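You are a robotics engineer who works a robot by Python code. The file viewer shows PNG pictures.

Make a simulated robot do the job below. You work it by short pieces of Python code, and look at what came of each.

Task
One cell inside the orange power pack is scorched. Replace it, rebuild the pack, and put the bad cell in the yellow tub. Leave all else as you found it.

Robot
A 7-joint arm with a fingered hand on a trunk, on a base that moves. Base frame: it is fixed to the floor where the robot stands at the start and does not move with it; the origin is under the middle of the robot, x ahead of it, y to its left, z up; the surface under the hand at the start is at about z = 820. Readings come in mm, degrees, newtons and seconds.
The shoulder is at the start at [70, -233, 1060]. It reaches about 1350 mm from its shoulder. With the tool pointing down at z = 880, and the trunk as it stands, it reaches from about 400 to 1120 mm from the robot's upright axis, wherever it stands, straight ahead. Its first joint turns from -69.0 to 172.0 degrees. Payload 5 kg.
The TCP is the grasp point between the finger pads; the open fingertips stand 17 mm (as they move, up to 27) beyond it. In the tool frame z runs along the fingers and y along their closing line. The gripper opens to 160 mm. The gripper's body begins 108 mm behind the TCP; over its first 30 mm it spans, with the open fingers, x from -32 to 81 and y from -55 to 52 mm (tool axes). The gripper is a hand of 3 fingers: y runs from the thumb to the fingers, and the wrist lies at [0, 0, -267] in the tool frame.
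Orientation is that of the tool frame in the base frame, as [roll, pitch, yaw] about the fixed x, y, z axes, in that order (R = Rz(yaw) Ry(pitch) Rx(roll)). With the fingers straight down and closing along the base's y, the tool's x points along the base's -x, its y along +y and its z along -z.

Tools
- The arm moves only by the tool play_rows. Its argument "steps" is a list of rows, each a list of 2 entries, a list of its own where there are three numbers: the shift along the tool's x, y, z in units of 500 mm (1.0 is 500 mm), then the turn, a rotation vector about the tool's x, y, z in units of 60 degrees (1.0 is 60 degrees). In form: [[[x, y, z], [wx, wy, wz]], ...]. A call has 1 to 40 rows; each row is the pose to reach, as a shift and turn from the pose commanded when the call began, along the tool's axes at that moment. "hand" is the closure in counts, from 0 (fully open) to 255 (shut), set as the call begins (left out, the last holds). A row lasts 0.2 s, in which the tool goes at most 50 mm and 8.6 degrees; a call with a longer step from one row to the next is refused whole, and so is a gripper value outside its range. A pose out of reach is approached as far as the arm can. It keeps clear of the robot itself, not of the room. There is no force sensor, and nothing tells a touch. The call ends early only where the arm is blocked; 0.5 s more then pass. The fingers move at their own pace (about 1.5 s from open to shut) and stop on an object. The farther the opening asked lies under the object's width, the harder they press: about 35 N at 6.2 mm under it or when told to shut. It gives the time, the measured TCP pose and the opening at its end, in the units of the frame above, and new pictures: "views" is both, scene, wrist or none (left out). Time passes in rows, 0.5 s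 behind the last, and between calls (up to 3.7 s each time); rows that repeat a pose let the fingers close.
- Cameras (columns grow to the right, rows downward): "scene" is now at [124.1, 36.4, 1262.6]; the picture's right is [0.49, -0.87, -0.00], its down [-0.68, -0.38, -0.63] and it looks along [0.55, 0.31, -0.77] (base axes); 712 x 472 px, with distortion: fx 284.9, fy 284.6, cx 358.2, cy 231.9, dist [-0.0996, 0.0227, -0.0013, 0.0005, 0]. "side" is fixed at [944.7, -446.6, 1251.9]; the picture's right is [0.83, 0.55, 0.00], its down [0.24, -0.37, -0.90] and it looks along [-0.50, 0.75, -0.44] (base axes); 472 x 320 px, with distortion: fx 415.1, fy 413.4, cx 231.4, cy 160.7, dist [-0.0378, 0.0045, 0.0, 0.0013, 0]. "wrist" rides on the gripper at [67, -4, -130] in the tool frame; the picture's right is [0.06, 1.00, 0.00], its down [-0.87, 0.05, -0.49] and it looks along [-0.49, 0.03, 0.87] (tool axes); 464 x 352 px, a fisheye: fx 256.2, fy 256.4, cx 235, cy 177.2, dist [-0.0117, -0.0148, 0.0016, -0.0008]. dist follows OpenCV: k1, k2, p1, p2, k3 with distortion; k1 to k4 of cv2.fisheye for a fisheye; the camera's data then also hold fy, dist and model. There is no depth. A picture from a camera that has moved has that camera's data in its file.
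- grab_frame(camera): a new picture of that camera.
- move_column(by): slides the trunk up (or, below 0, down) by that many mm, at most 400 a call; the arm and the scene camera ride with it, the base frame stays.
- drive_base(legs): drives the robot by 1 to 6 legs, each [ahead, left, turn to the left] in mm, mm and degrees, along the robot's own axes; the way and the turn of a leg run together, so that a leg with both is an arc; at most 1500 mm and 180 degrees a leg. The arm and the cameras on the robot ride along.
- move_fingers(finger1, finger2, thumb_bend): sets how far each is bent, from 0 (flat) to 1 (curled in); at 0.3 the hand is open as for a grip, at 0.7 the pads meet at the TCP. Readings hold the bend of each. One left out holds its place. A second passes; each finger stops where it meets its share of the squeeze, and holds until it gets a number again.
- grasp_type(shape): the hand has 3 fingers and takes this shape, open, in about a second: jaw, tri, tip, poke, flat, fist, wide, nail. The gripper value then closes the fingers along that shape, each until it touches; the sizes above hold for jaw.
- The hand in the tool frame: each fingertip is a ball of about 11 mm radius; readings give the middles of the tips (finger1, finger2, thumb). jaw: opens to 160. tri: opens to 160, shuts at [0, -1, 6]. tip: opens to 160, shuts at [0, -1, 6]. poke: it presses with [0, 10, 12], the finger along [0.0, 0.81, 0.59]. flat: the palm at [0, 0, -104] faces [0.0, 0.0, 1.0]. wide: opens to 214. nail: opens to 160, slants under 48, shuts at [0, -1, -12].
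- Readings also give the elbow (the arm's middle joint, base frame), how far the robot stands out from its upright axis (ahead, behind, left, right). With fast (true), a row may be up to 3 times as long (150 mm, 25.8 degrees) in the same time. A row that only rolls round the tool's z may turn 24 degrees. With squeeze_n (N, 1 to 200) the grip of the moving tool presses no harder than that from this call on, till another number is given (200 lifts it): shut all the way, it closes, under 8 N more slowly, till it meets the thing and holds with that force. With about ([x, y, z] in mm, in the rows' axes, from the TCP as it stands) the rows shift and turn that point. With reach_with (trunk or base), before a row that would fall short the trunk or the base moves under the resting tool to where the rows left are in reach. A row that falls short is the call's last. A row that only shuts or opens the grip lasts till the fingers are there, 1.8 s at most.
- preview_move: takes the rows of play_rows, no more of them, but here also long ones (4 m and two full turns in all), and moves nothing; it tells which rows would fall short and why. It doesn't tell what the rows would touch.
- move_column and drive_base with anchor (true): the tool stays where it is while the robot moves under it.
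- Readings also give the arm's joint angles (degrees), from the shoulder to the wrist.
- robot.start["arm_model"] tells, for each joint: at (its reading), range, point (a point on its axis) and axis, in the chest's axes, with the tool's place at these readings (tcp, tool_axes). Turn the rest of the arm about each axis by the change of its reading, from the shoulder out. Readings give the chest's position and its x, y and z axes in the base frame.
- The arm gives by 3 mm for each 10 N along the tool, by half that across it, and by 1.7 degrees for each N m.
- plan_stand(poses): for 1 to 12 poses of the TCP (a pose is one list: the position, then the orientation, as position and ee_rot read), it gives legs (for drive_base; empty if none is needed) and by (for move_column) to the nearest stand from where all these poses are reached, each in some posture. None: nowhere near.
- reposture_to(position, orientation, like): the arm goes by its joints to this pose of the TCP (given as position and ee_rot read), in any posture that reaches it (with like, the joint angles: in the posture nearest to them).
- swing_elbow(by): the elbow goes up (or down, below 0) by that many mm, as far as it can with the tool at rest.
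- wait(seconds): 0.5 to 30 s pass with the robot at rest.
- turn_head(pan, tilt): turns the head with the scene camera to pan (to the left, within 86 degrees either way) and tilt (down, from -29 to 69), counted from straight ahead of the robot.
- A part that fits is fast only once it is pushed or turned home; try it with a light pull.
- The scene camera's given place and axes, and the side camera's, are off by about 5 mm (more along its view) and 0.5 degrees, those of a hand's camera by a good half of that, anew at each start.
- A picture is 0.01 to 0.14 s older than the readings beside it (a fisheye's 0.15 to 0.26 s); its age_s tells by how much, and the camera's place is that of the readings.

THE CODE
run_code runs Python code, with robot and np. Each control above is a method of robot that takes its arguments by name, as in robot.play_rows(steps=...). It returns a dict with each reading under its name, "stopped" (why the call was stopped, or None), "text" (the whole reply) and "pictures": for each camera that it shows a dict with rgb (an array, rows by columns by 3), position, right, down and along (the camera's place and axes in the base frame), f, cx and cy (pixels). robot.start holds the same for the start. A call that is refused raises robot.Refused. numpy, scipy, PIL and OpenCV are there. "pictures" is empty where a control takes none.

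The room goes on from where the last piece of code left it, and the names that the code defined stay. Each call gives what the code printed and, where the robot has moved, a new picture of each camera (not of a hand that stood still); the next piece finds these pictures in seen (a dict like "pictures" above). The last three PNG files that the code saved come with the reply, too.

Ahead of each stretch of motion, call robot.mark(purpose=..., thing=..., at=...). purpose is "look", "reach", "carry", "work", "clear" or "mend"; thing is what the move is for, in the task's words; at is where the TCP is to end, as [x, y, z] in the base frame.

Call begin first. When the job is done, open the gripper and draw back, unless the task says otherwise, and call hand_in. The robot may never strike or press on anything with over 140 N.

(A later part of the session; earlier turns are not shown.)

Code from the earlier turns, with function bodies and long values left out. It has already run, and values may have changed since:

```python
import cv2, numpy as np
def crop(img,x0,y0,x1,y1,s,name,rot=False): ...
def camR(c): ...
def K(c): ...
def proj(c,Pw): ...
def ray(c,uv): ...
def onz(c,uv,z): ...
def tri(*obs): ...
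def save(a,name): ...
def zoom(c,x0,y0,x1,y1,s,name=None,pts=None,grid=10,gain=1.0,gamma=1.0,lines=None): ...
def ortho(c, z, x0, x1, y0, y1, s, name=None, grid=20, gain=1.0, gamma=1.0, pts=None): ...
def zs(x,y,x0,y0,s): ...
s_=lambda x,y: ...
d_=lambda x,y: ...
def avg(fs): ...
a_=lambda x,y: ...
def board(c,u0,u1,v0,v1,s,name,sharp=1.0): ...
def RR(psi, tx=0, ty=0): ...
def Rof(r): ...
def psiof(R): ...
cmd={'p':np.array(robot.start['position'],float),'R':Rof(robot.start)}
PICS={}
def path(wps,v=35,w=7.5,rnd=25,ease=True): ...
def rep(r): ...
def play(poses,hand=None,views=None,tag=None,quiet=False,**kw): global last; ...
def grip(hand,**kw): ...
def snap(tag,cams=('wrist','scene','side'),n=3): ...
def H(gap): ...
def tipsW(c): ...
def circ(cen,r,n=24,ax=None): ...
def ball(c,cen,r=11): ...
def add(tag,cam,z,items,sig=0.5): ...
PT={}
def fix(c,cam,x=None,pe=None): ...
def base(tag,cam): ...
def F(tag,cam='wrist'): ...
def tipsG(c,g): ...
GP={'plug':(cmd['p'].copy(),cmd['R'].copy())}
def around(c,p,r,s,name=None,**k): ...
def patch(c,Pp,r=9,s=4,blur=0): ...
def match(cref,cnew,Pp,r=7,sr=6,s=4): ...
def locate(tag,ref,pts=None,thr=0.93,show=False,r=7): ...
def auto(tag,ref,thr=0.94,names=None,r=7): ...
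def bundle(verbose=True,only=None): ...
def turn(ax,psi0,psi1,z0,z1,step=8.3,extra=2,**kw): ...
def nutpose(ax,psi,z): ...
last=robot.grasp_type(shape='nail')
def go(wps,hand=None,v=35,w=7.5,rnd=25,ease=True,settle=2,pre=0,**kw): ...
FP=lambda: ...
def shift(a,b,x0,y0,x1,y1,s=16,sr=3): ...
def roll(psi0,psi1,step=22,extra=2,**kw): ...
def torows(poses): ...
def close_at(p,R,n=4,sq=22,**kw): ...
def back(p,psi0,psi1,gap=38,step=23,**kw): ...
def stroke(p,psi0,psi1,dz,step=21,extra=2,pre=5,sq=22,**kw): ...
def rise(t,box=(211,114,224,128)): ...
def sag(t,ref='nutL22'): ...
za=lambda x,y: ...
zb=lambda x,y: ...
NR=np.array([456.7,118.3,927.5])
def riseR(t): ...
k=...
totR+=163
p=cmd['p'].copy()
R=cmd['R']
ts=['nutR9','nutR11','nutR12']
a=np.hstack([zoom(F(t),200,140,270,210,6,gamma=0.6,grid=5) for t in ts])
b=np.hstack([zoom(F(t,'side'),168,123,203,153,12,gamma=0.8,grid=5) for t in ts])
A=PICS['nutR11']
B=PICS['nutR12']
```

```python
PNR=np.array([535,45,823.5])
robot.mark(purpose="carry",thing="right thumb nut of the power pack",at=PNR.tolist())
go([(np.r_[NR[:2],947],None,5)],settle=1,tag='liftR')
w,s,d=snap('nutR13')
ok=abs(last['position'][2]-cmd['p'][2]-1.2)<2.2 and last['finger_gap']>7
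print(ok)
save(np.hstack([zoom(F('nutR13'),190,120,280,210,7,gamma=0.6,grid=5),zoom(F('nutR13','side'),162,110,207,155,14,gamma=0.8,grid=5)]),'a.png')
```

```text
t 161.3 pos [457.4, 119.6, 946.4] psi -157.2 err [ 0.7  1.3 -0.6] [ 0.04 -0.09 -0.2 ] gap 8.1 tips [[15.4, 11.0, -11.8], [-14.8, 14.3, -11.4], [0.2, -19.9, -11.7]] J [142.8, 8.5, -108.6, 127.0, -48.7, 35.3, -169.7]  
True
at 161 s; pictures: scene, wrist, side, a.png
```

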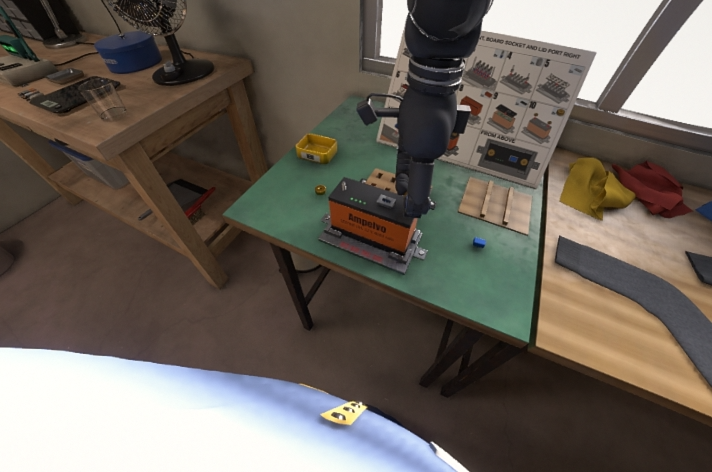

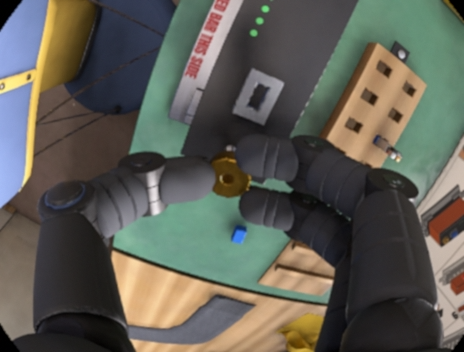

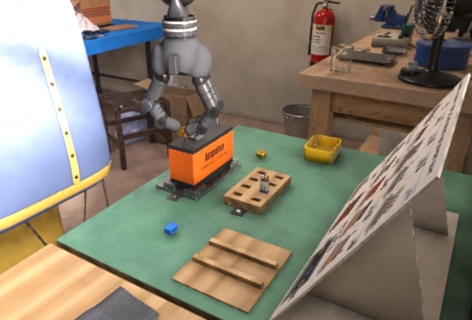

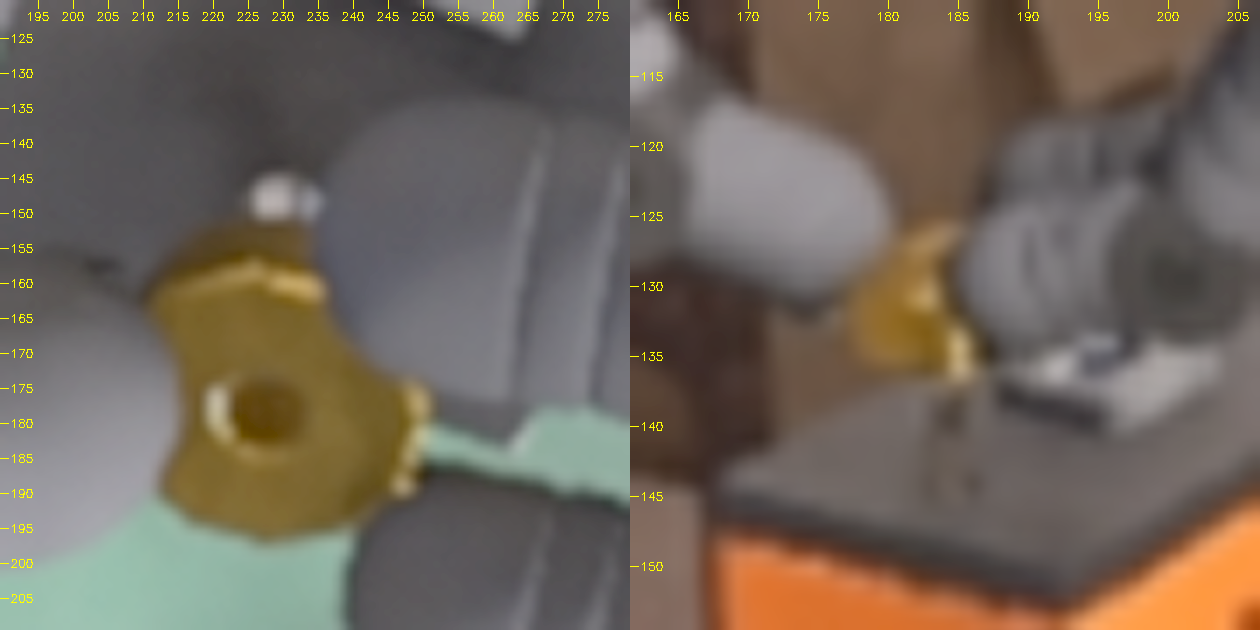

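```python
PNR=np.array([537,42,825.0])
go([(np.r_[NR[:2],960],None,12),((520,55,950),RR(188),25),((537,42,900),RR(183),25),(PNR+[0,0,10],None,20),(PNR,None,4)],rnd=20,tag='setR')
w,s,d=snap('nutR14')
save(np.hstack([zoom(F('nutR14'),190,120,280,210,7,gamma=0.6,grid=5),cv2.resize(around(F('nutR14','side'),PNR,22,14,gamma=0.8,grid=5),(630,630))]),'a.png')
```

```text
t 164.6 pos [536.5, 42.8, 827.2] psi -176.9 err [-0.5  0.8  2.2] [0.1  0.01 0.1 ] gap 7.6 tips [[15.4, 11.0, -11.8], [-14.8, 14.3, -11.4], [0.2, -19.9, -11.7]] J [133.0, 12.1, -120.6, 127.4, -49.5, 22.0, -161.1]
at 165 s; pictures: scene, wrist, side, a.png
```

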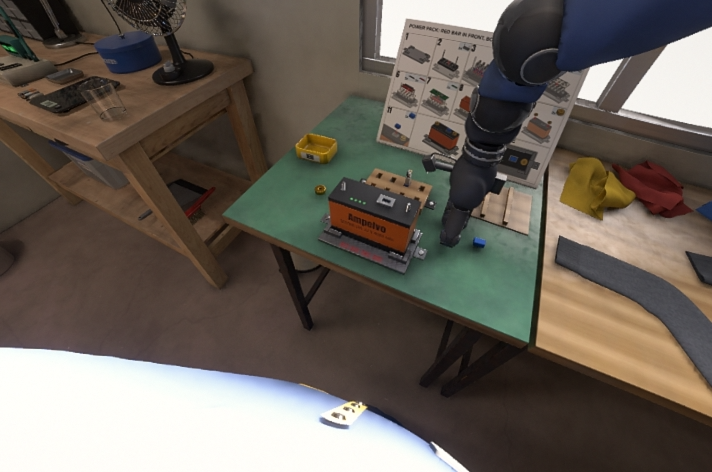

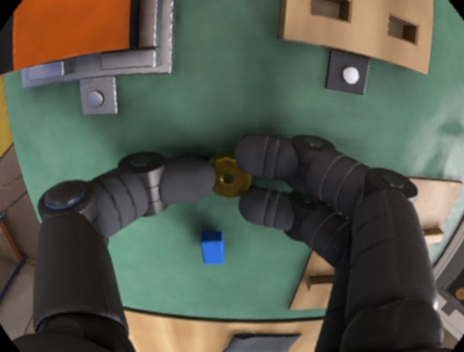

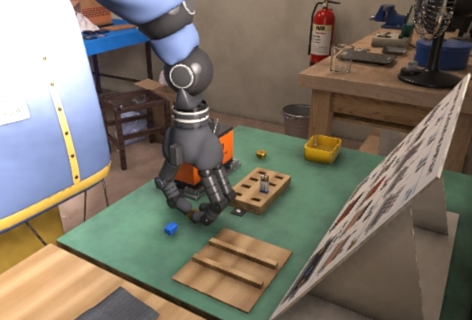

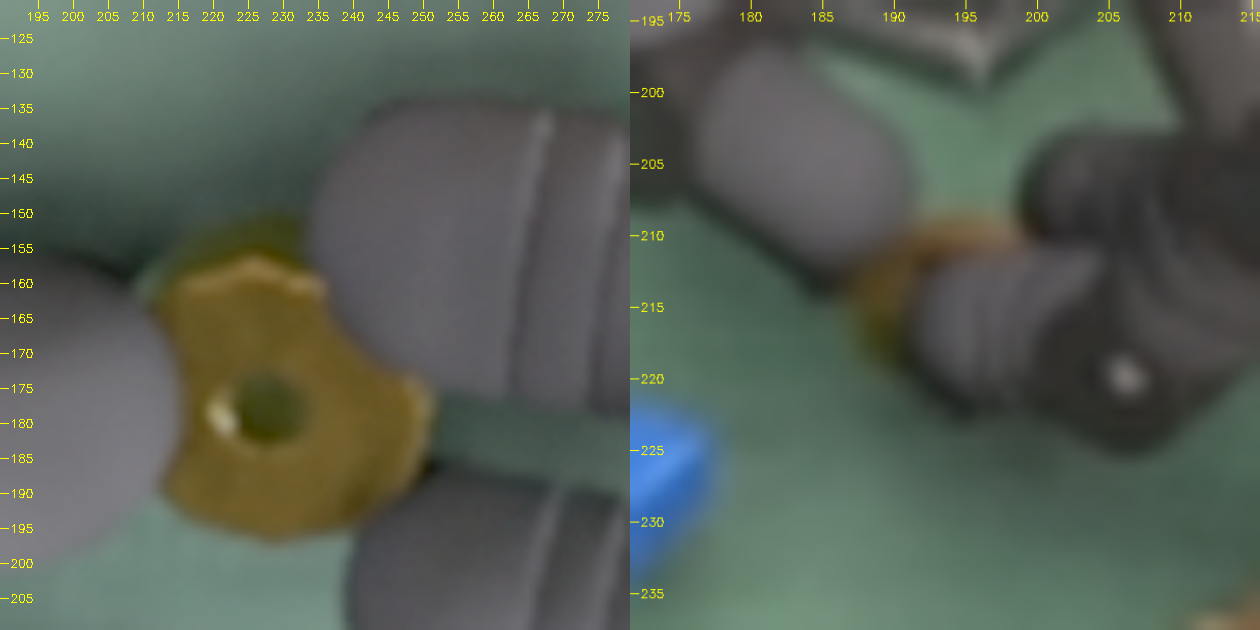

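```python
robot.mark(purpose="clear",thing="right thumb nut of the power pack",at=[537,42,880])
p=cmd['p'].copy(); R=cmd['R']
play([(p+[0,0,z],R) for z in [-0.5,-0.5,0.5,6,18,34,48,54,55,55]],hand=H(38),tag='relR')
w,s,d=snap('nutR15')
save(zoom(F('nutR15'),150,60,320,260,5,gamma=0.7,grid=10),'a.png')
robot.mark(purpose="reach",thing="orange housing with its lid",at=[453.2,178,916.5])
wps=[((530,50,950),RR(160)),((490,120,995),RR(70)),((453.2,178,985),RR(3.3))]
go(wps,w=14,v=30,rnd=30,fast=True,settle=0,tag='overH')
last=robot.grasp_type(shape='jaw'); rep(last)
w,s,d=snap('hous1')
zoom(F('hous1'),150,0,320,260,4,'b.png',gamma=0.7,pts=list(PT.values()))
```

```text
t 167.8 pos [537.1, 42.8, 881.6] psi -177.0 err [0.1 0.8 1.6] [ 0. -0.  0.] gap 36.7 tips [[15.2, 29.7, -11.9], [-15.2, 30.4, -11.6], [-0.9, -31.7, -13.8]] J [137.0, 13.7, -118.4, 126.5, -50.7, 27.7, -161.9]  
t 171.5 pos [451.8, 177.5, 986.5] psi 2.9 err [-1.4 -0.5  1.5] [-0.19 -0.11 -0.4 ] gap 36.7 tips [[15.2, 29.7, -11.9], [-15.2, 30.4, -11.6], [-0.9, -31.7, -13.8]] J [133.1, 5.5, -93.5, 119.5, -67.0, 36.8, 27.4]  
t 172.4 pos [452.2, 177.3, 986.0] psi 3.2 err [-1.  -0.7  1. ] [-0.21  0.09 -0.1 ] gap 158.7 tips [[15.1, 88.7, 6.5], [-15.7, 89.8, 7.6], [-0.5, -90.0, 6.4]] J [133.0, 5.5, -93.6, 119.5, -67.0, 36.8, 27.2]
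at 172 s; pictures: scene, wrist, side, a.png, b.png
```

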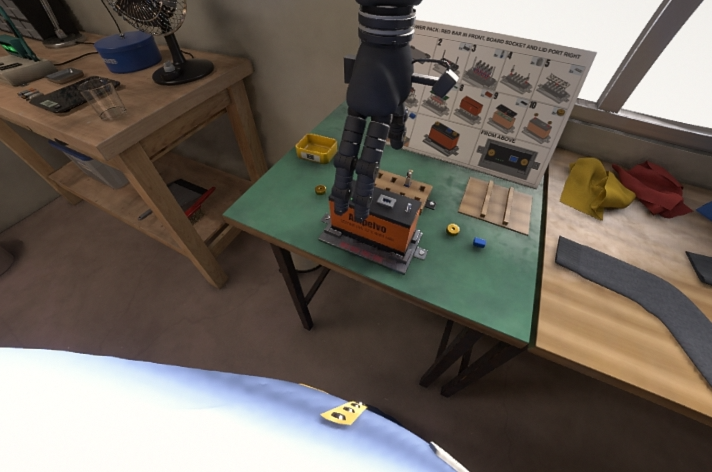

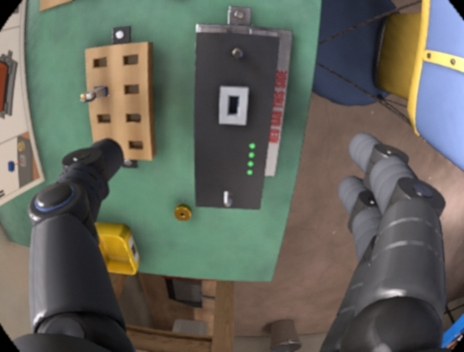

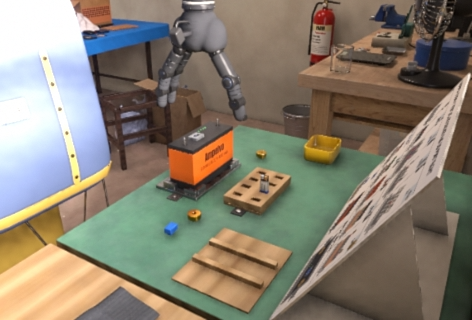

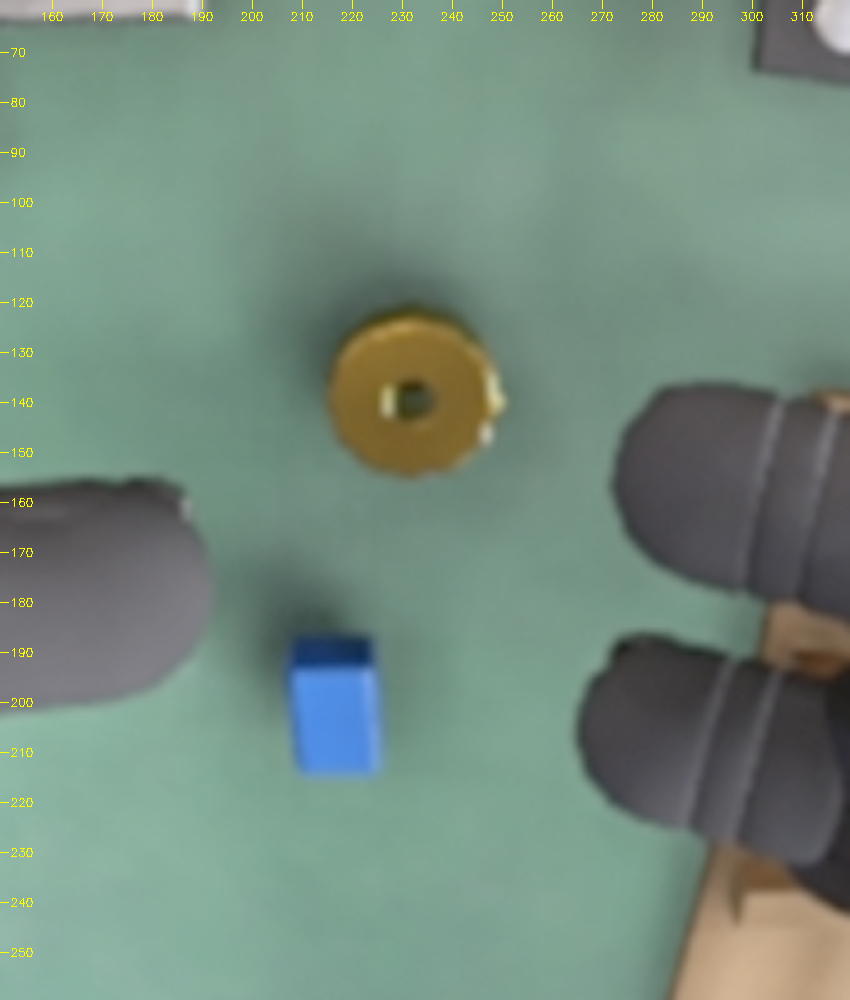

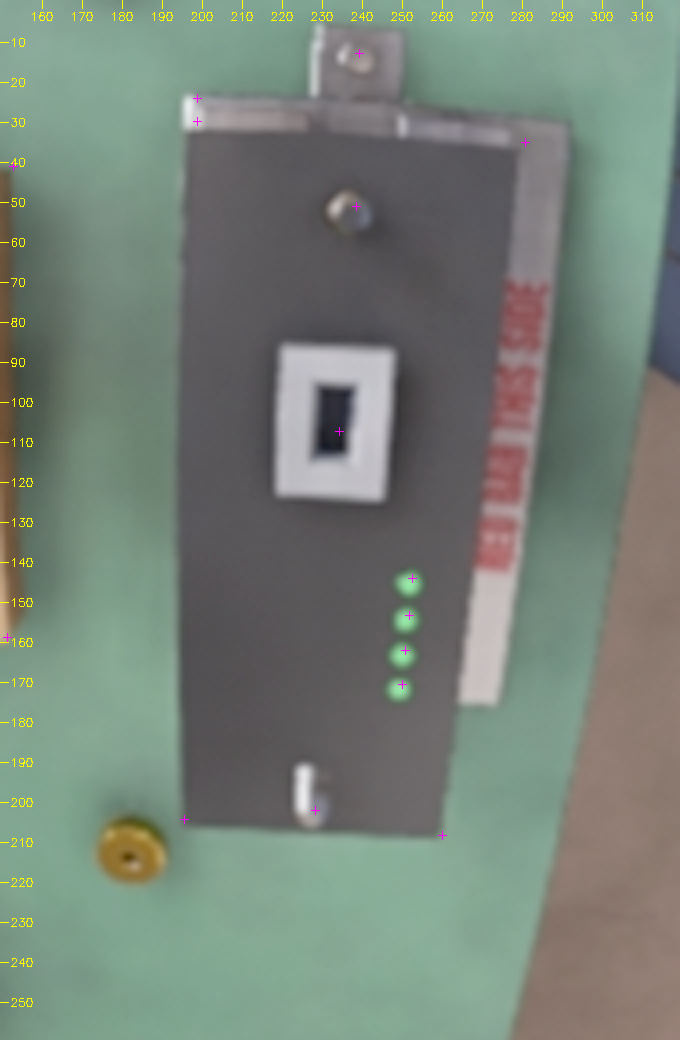

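```python
wf=F('hous1'); z_=lambda x,y: zs(x,y,150,0,4)
cs=np.array([onz(wf,z_(*p),920.3) for p in [(188,129),(519,147),(441,837),(183,826)]]); print(cs.round(1),cs.mean(0))
st=np.array([onz(wf,z_(*p),934.3) for p in [(351,214),(313,812)]]); print(st.round(1),st.mean(0),np.degrees(np.arctan2(st[0,0]-st[1,0],st[1,1]-st[0,1])))
for a,b in [(0,3),(1,2)]: print(np.degrees(np.arctan2(cs[a,0]-cs[b,0],cs[b,1]-cs[a,1])))
C=(cs.mean(0)+st.mean(0))/2; PSI=3.2
HG=np.array([C[0]-0.5,C[1],916.5])
go([(HG+[0,0,25],RR(PSI),9),(HG,None,8)],hand=H(80),rnd=0,tag='housdown')
w,s,d=snap('hous2')
close_at(HG,RR(PSI),n=4,sq=30,tag='housgrip')
w,s,d=snap('hous3')
save(np.hstack([zoom(F(t),120,0,350,330,3,gamma=0.7,grid=20) for t in ['hous2','hous3']]),'a.png')
zoom(F('hous3','side'),150,95,260,205,8,'b.png',gamma=0.8)
```

```text
[[487.6 106.  920.3]
 [428.7 101.8 920.3]
 [418.8 251.7 920.3]
 [478.5 256.  920.3]] [453.40047936 178.86970083 920.3       ]
[[457.  118.6 934.3]
 [449.8 238.1 934.3]] [453.40750062 178.35958554 934.3       ] 3.4511386476376584
3.4845480304796883
3.796926568514543
t 174.9 pos [453.5, 179.3, 917.7] psi 3.2 err [0.6 0.7 1.2] [-0.2  -0.01 -0.  ] gap 79.8 tips [[15.3, 50.9, 6.2], [-14.7, 50.1, 5.6], [-0.5, -51.9, 4.9]] J [128.4, 3.7, -96.5, 122.2, -65.0, 29.8, 29.8]  
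t 177.1 pos [453.5, 179.4, 917.3] psi 3.2 err [0.6 0.8 0.8] [-0.21  0.09 -0.  ] gap 54.6 tips [[15.1, 38.4, 5.8], [-14.6, 38.1, 5.5], [-0.7, -37.6, 4.1]] J [128.4, 3.7, -96.5, 122.2, -65.0, 29.8, 29.8]
at 177 s; pictures: scene, wrist, side, a.png, b.png
```

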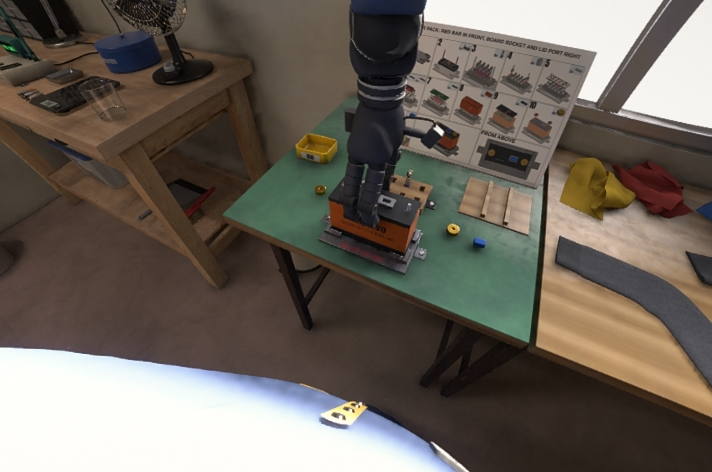

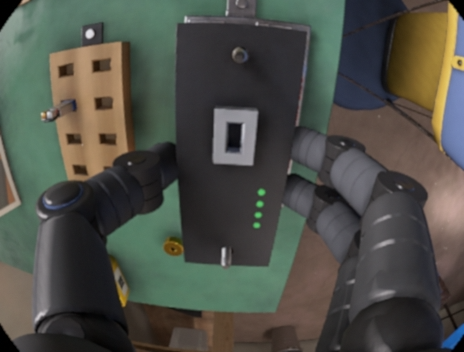

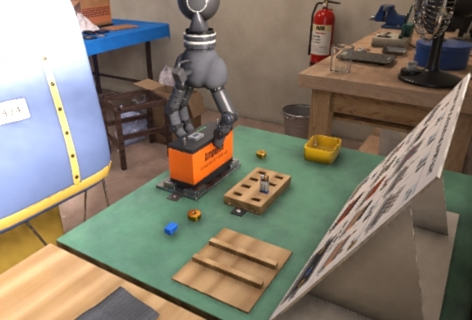

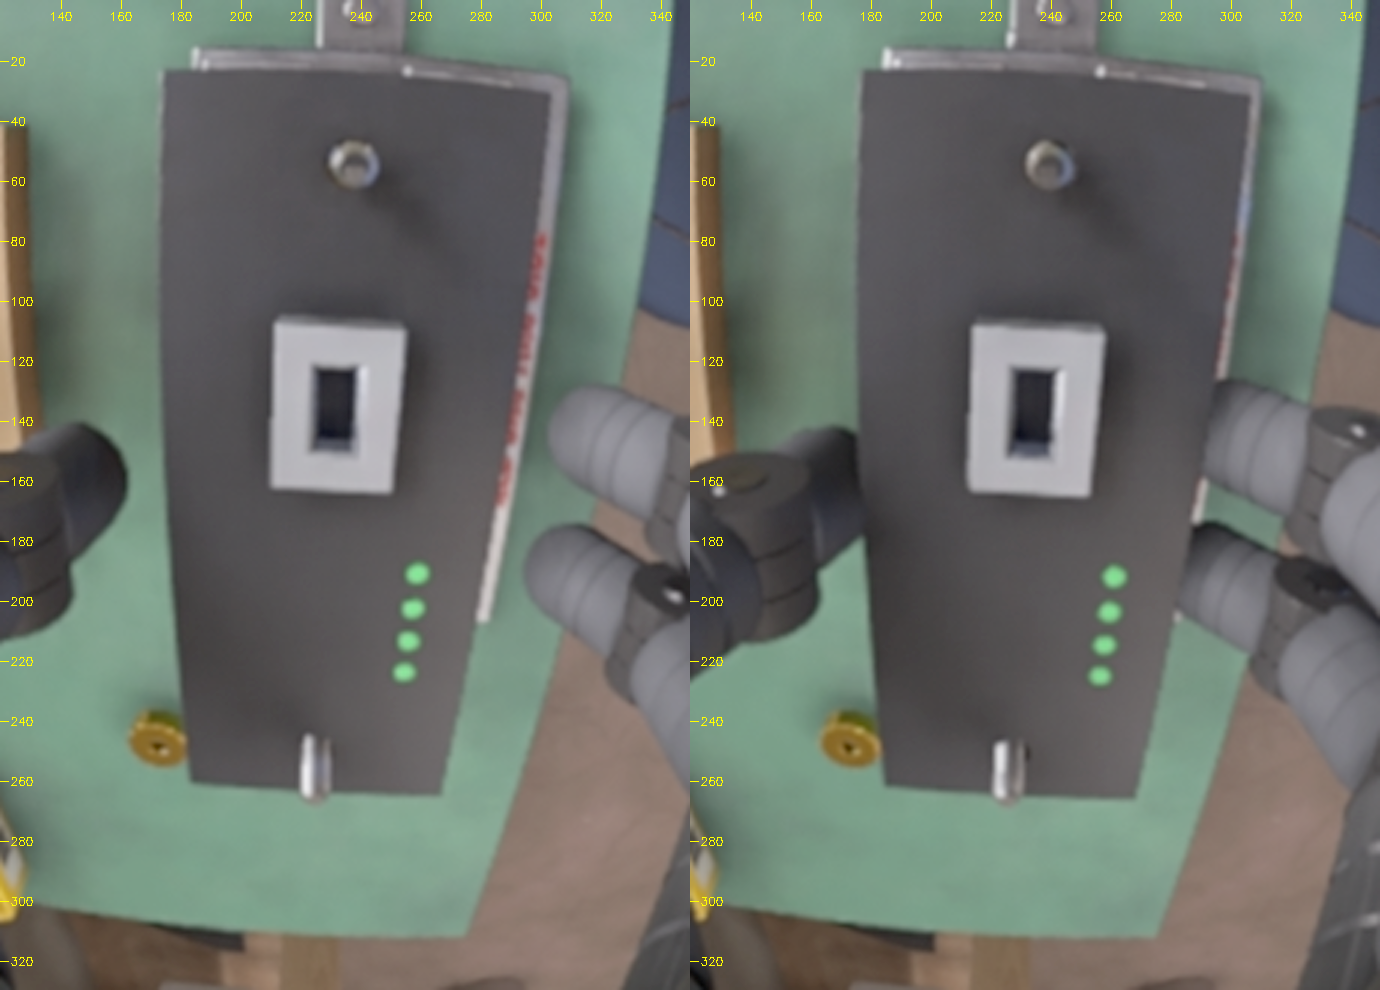

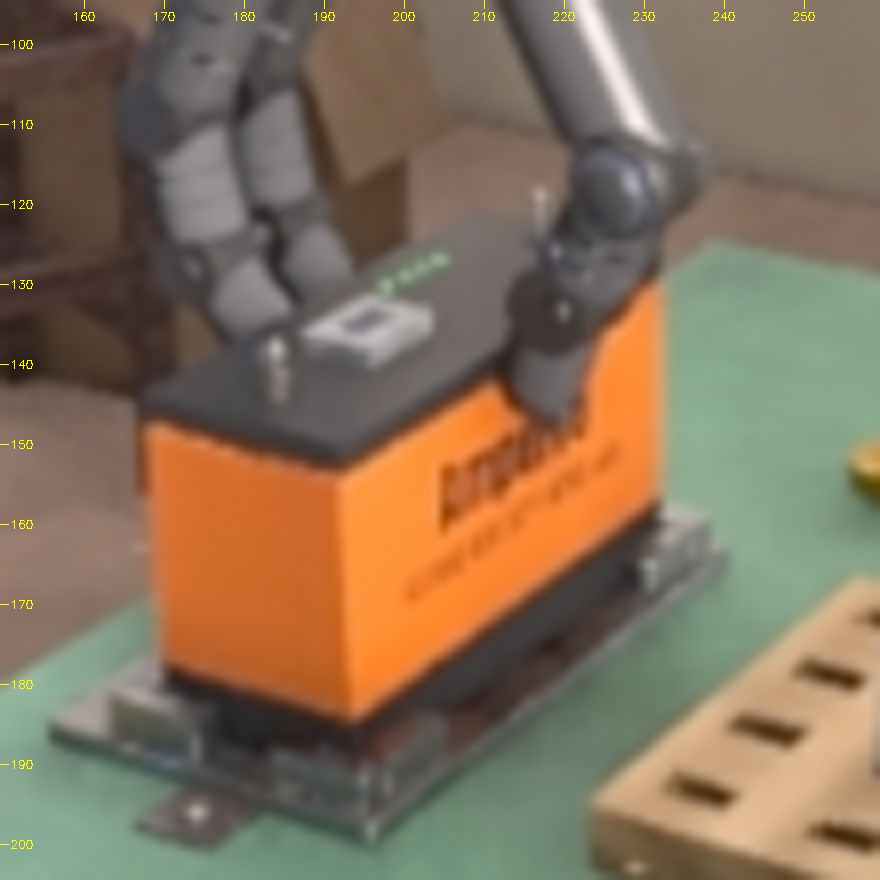

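```python
GP['hous']=(HG.copy(),RR(PSI))
robot.mark(purpose="carry",thing="orange housing with its lid",at=[420,400,893.5])
go([(HG+[0,0,18],None,3.5)],settle=1,tag='housup')
w,s,d=snap('hous4')
save(np.hstack([zoom(F(t,'side'),150,95,260,205,6,gamma=0.8) for t in ['hous3','hous4']]),'b.png')
save(np.hstack([zoom(F(t,'scene'),310,170,430,280,6,gamma=0.7) for t in ['hous3','hous4']]),'c.png')
print(shift(PICS['hous3']['wrist'],PICS['hous4']['wrist'],205,100,265,170))
```

```text
t 178.8 pos [451.9, 179.0, 935.2] psi 3.2 err [-1.   0.4  0.7] [-0.1  -0.01  0.  ] gap 54.6 tips [[15.1, 38.4, 5.8], [-14.6, 38.1, 5.5], [-0.7, -37.6, 4.1]] J [129.5, 4.2, -95.5, 121.6, -65.7, 31.6, 29.3]  
(-0.06, -0.06)
at 179 s; pictures: scene, wrist, side, b.png, c.png
```

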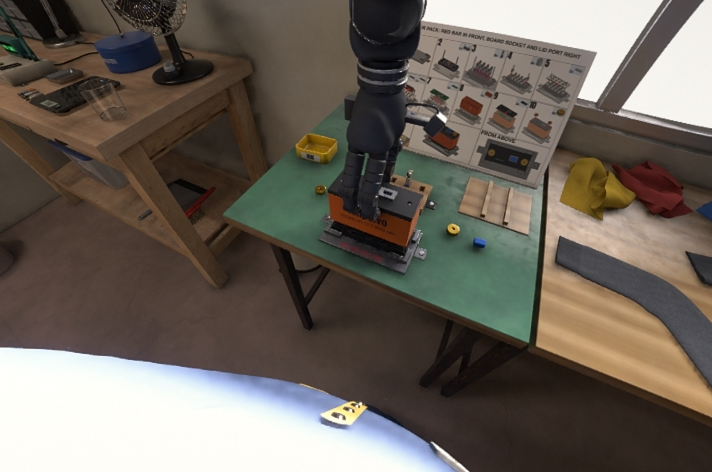

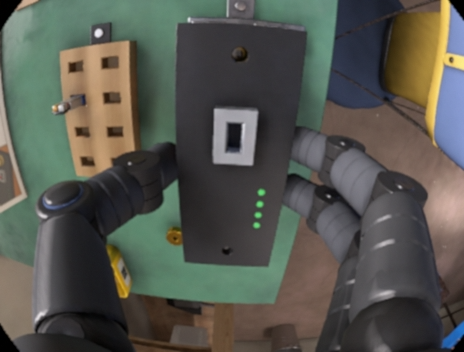

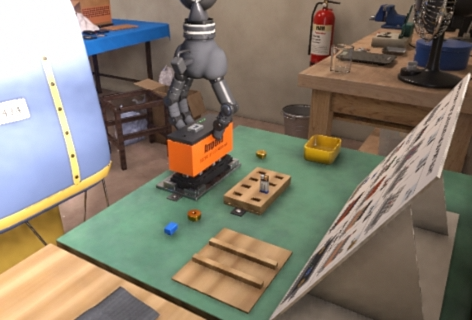

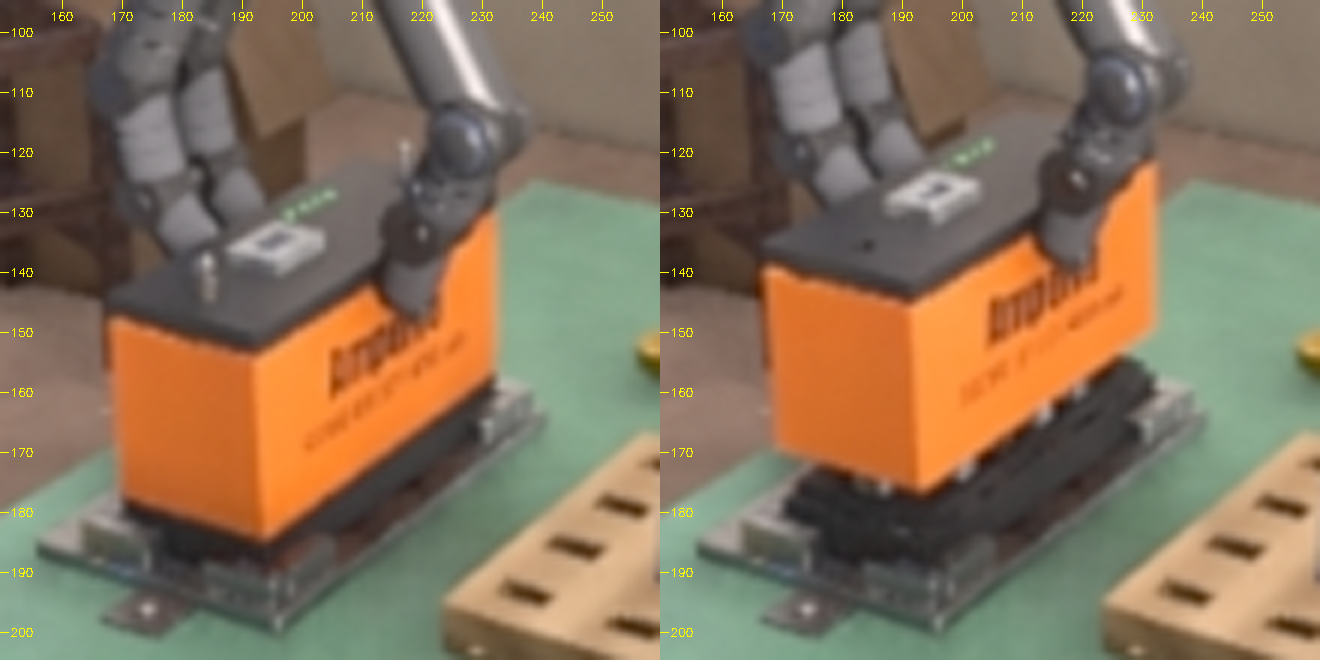

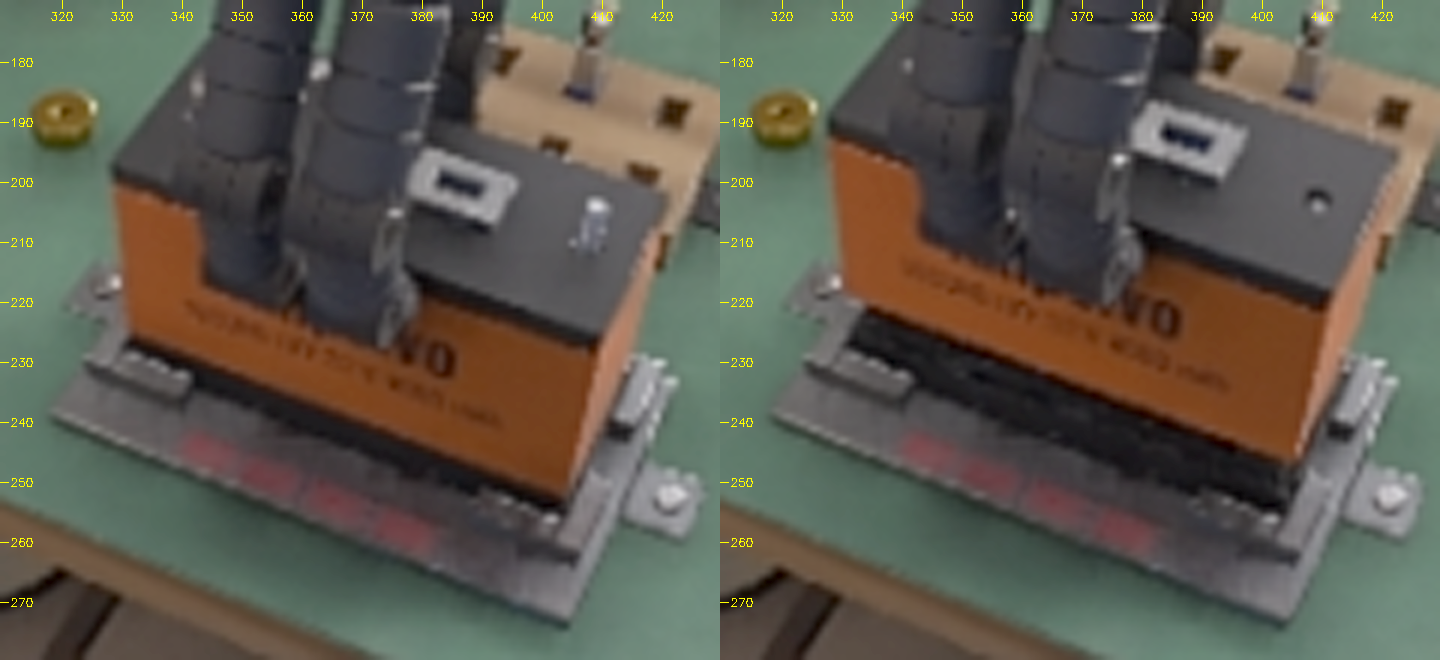

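```python
go([(HG+[0,0,108],None,12)],settle=1,tag='housup2')
w,s,d=snap('hous5')
zoom(F('hous5','side'),150,65,260,205,8,'b.png',gamma=0.8)
zoom(F('hous5','scene'),310,140,440,280,8,'c.png',gamma=0.7)
print(shift(PICS['hous3']['wrist'],PICS['hous5']['wrist'],205,100,265,170))
PH=np.array([425,400,893.5])
wps=[(HG+[0,15,118],None),((430,380,1025),None),(PH+[0,0,80],None),(PH+[0,0,10],None,20),(PH,None,4)]
print(robot.preview_move(steps=torows(path(wps,rnd=40)))['text'])
```

```text
t 181.1 pos [451.1, 179.6, 1024.4] psi 3.2 err [-1.8  1.  -0.1] [-0.1  -0.01  0.  ] gap 54.5 tips [[15.1, 38.4, 5.8], [-14.6, 38.1, 5.5], [-0.7, -37.6, 4.1]] J [135.7, 6.1, -92.3, 117.3, -68.4, 40.8, 25.2]  
(-0.12, -0.12)
every row is in reach
fingertips at the last pose, as now bent (base frame): [[388.0, 384.0, 888.0], [386.0, 414.0, 888.0], [463.0, 403.0, 890.0]]
at 181 s; pictures: scene, wrist, side, b.png, c.png
```

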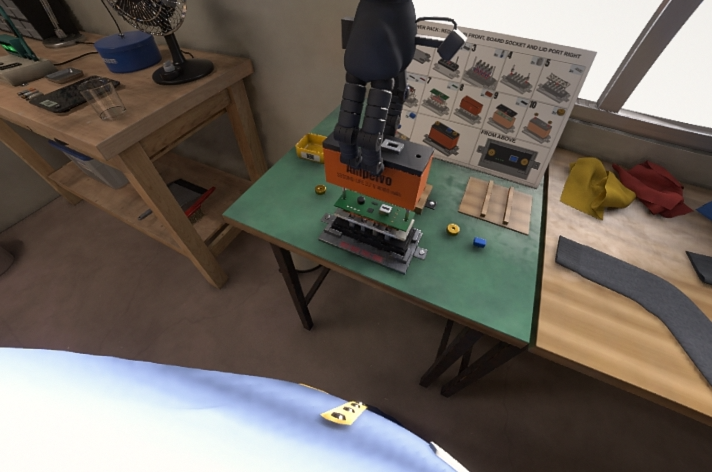

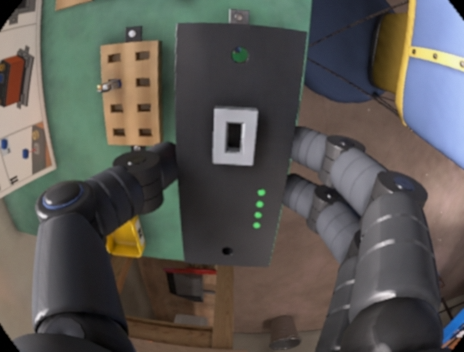

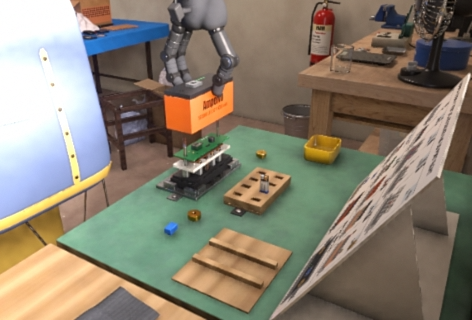

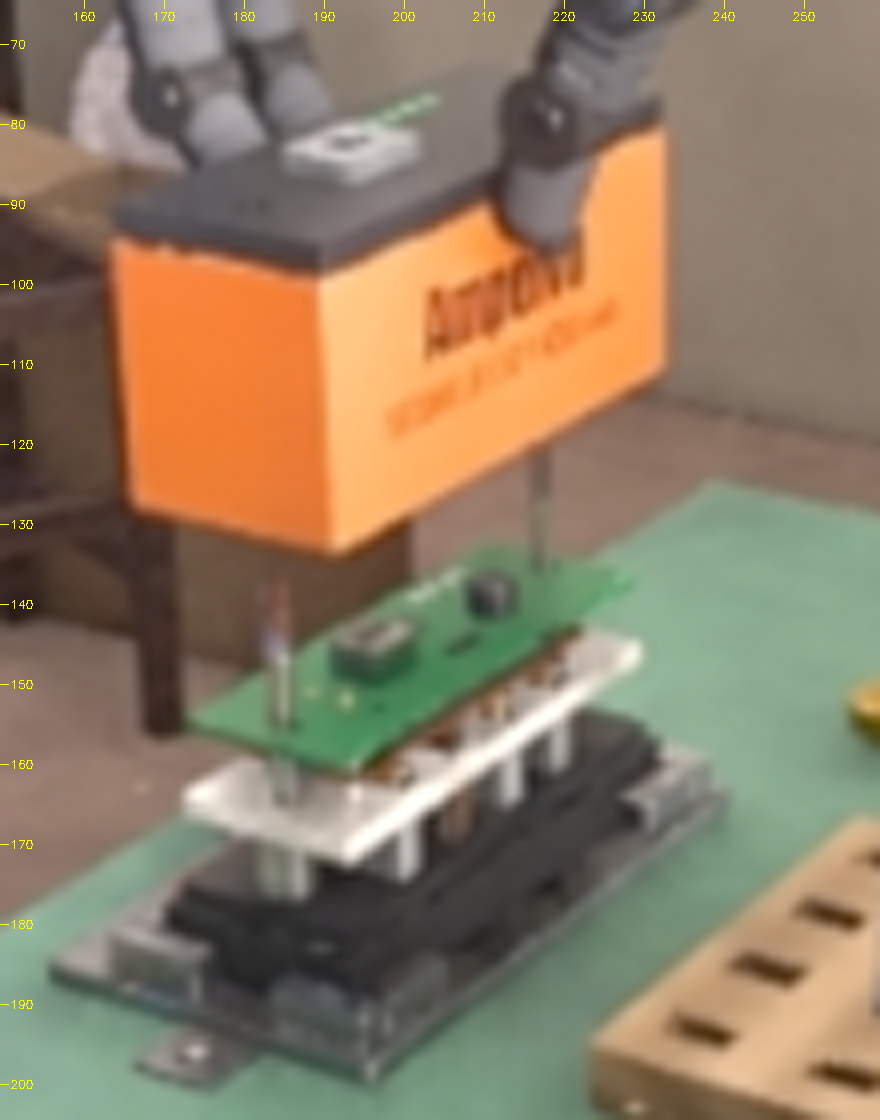

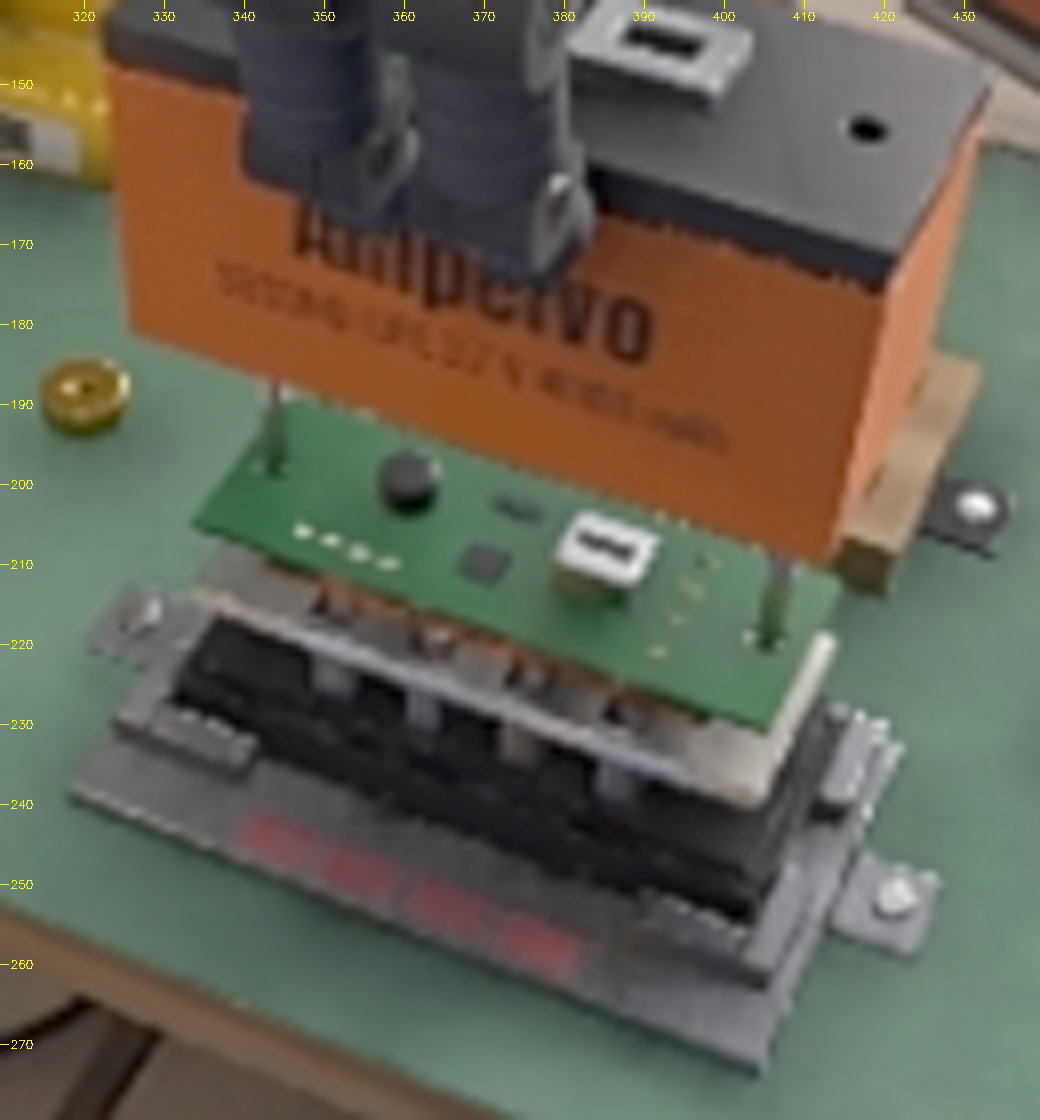

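```python
Sf=F('hous5','scene'); Df=F('hous5','side')
s_=lambda x,y: zs(x,y,310,140,8); d_=lambda x,y: zs(x,y,150,65,8)
for n,a,b in [('housFRb',s_(832,566),d_(133,500)),('lidFR',s_(893,262),d_(108,214)),('lidBR',s_(995,70),d_(318,250)),('brdFR',s_(770,728),d_(185,720)),('brdBR',s_(843,578),d_(355,770)),('brdBL',s_(288,388),d_(638,580)),('frFR',s_(762,785),d_(186,795)),('frBR',s_(835,635),d_(348,847))]:
    print(n,*tri((Sf,a),(Df,b)))
```

```text
housFRb [427.6  99.8 955.6] [[-0.2, -0.3], [-0.2, 0.2]]
lidFR [ 427.    99.4 1027.2] [[0.1, 0.3], [0.2, -0.2]]
lidBR [ 486.5  102.7 1028.2] [[0.1, 0.2], [0.1, -0.1]]
brdFR [433.9 106.9 896.2] [[-0.0, -0.1], [-0.1, 0.1]]
brdBR [484.1 110.6 894.4] [[-0.2, -0.4], [-0.3, 0.3]]
brdBL [474.7 248.5 895.8] [[0.2, 0.5], [0.3, -0.4]]
frFR [434.2 105.9 876.2] [[0.1, 0.2], [0.1, -0.1]]
frBR [483.8 108.7 875. ] [[0.1, 0.2], [0.2, -0.1]]
at 181 s; pictures: none, as the robot has not moved
```

```python
PH=np.array([425,400,888.0])
robot.mark(purpose="carry",thing="orange housing with its lid",at=PH.tolist())
go([(HG+[-3,40,116],None),((427,385,1020),None),(PH+[0,0,70],None),(PH+[0,0,10],None,20),(PH,None,3.5)],rnd=40,v=30,settle=1,tag='housset')
w,s,d=snap('hous6')
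print(shift(PICS['hous3']['wrist'],PICS['hous6']['wrist'],205,100,265,170))
zoom(F('hous6','side'),150,65,300,205,8,'b.png',gamma=0.8)
zoom(F('hous6','scene'),310,160,440,280,9,'c.png',gamma=0.7)
```

```text
t 184.8 pos [425.9, 401.9, 890.9] psi 3.1 err [0.9 1.9 2.9] [-0.21  0.09 -0.1 ] gap 54.5 tips [[15.1, 38.4, 5.8], [-14.6, 38.1, 5.5], [-0.7, -37.6, 4.1]] J [128.8, -19.1, -96.7, 99.0, -63.2, 32.5, 30.7]  
(0.0, 0.06)
at 185 s; pictures: scene, wrist, side, b.png, c.png
```

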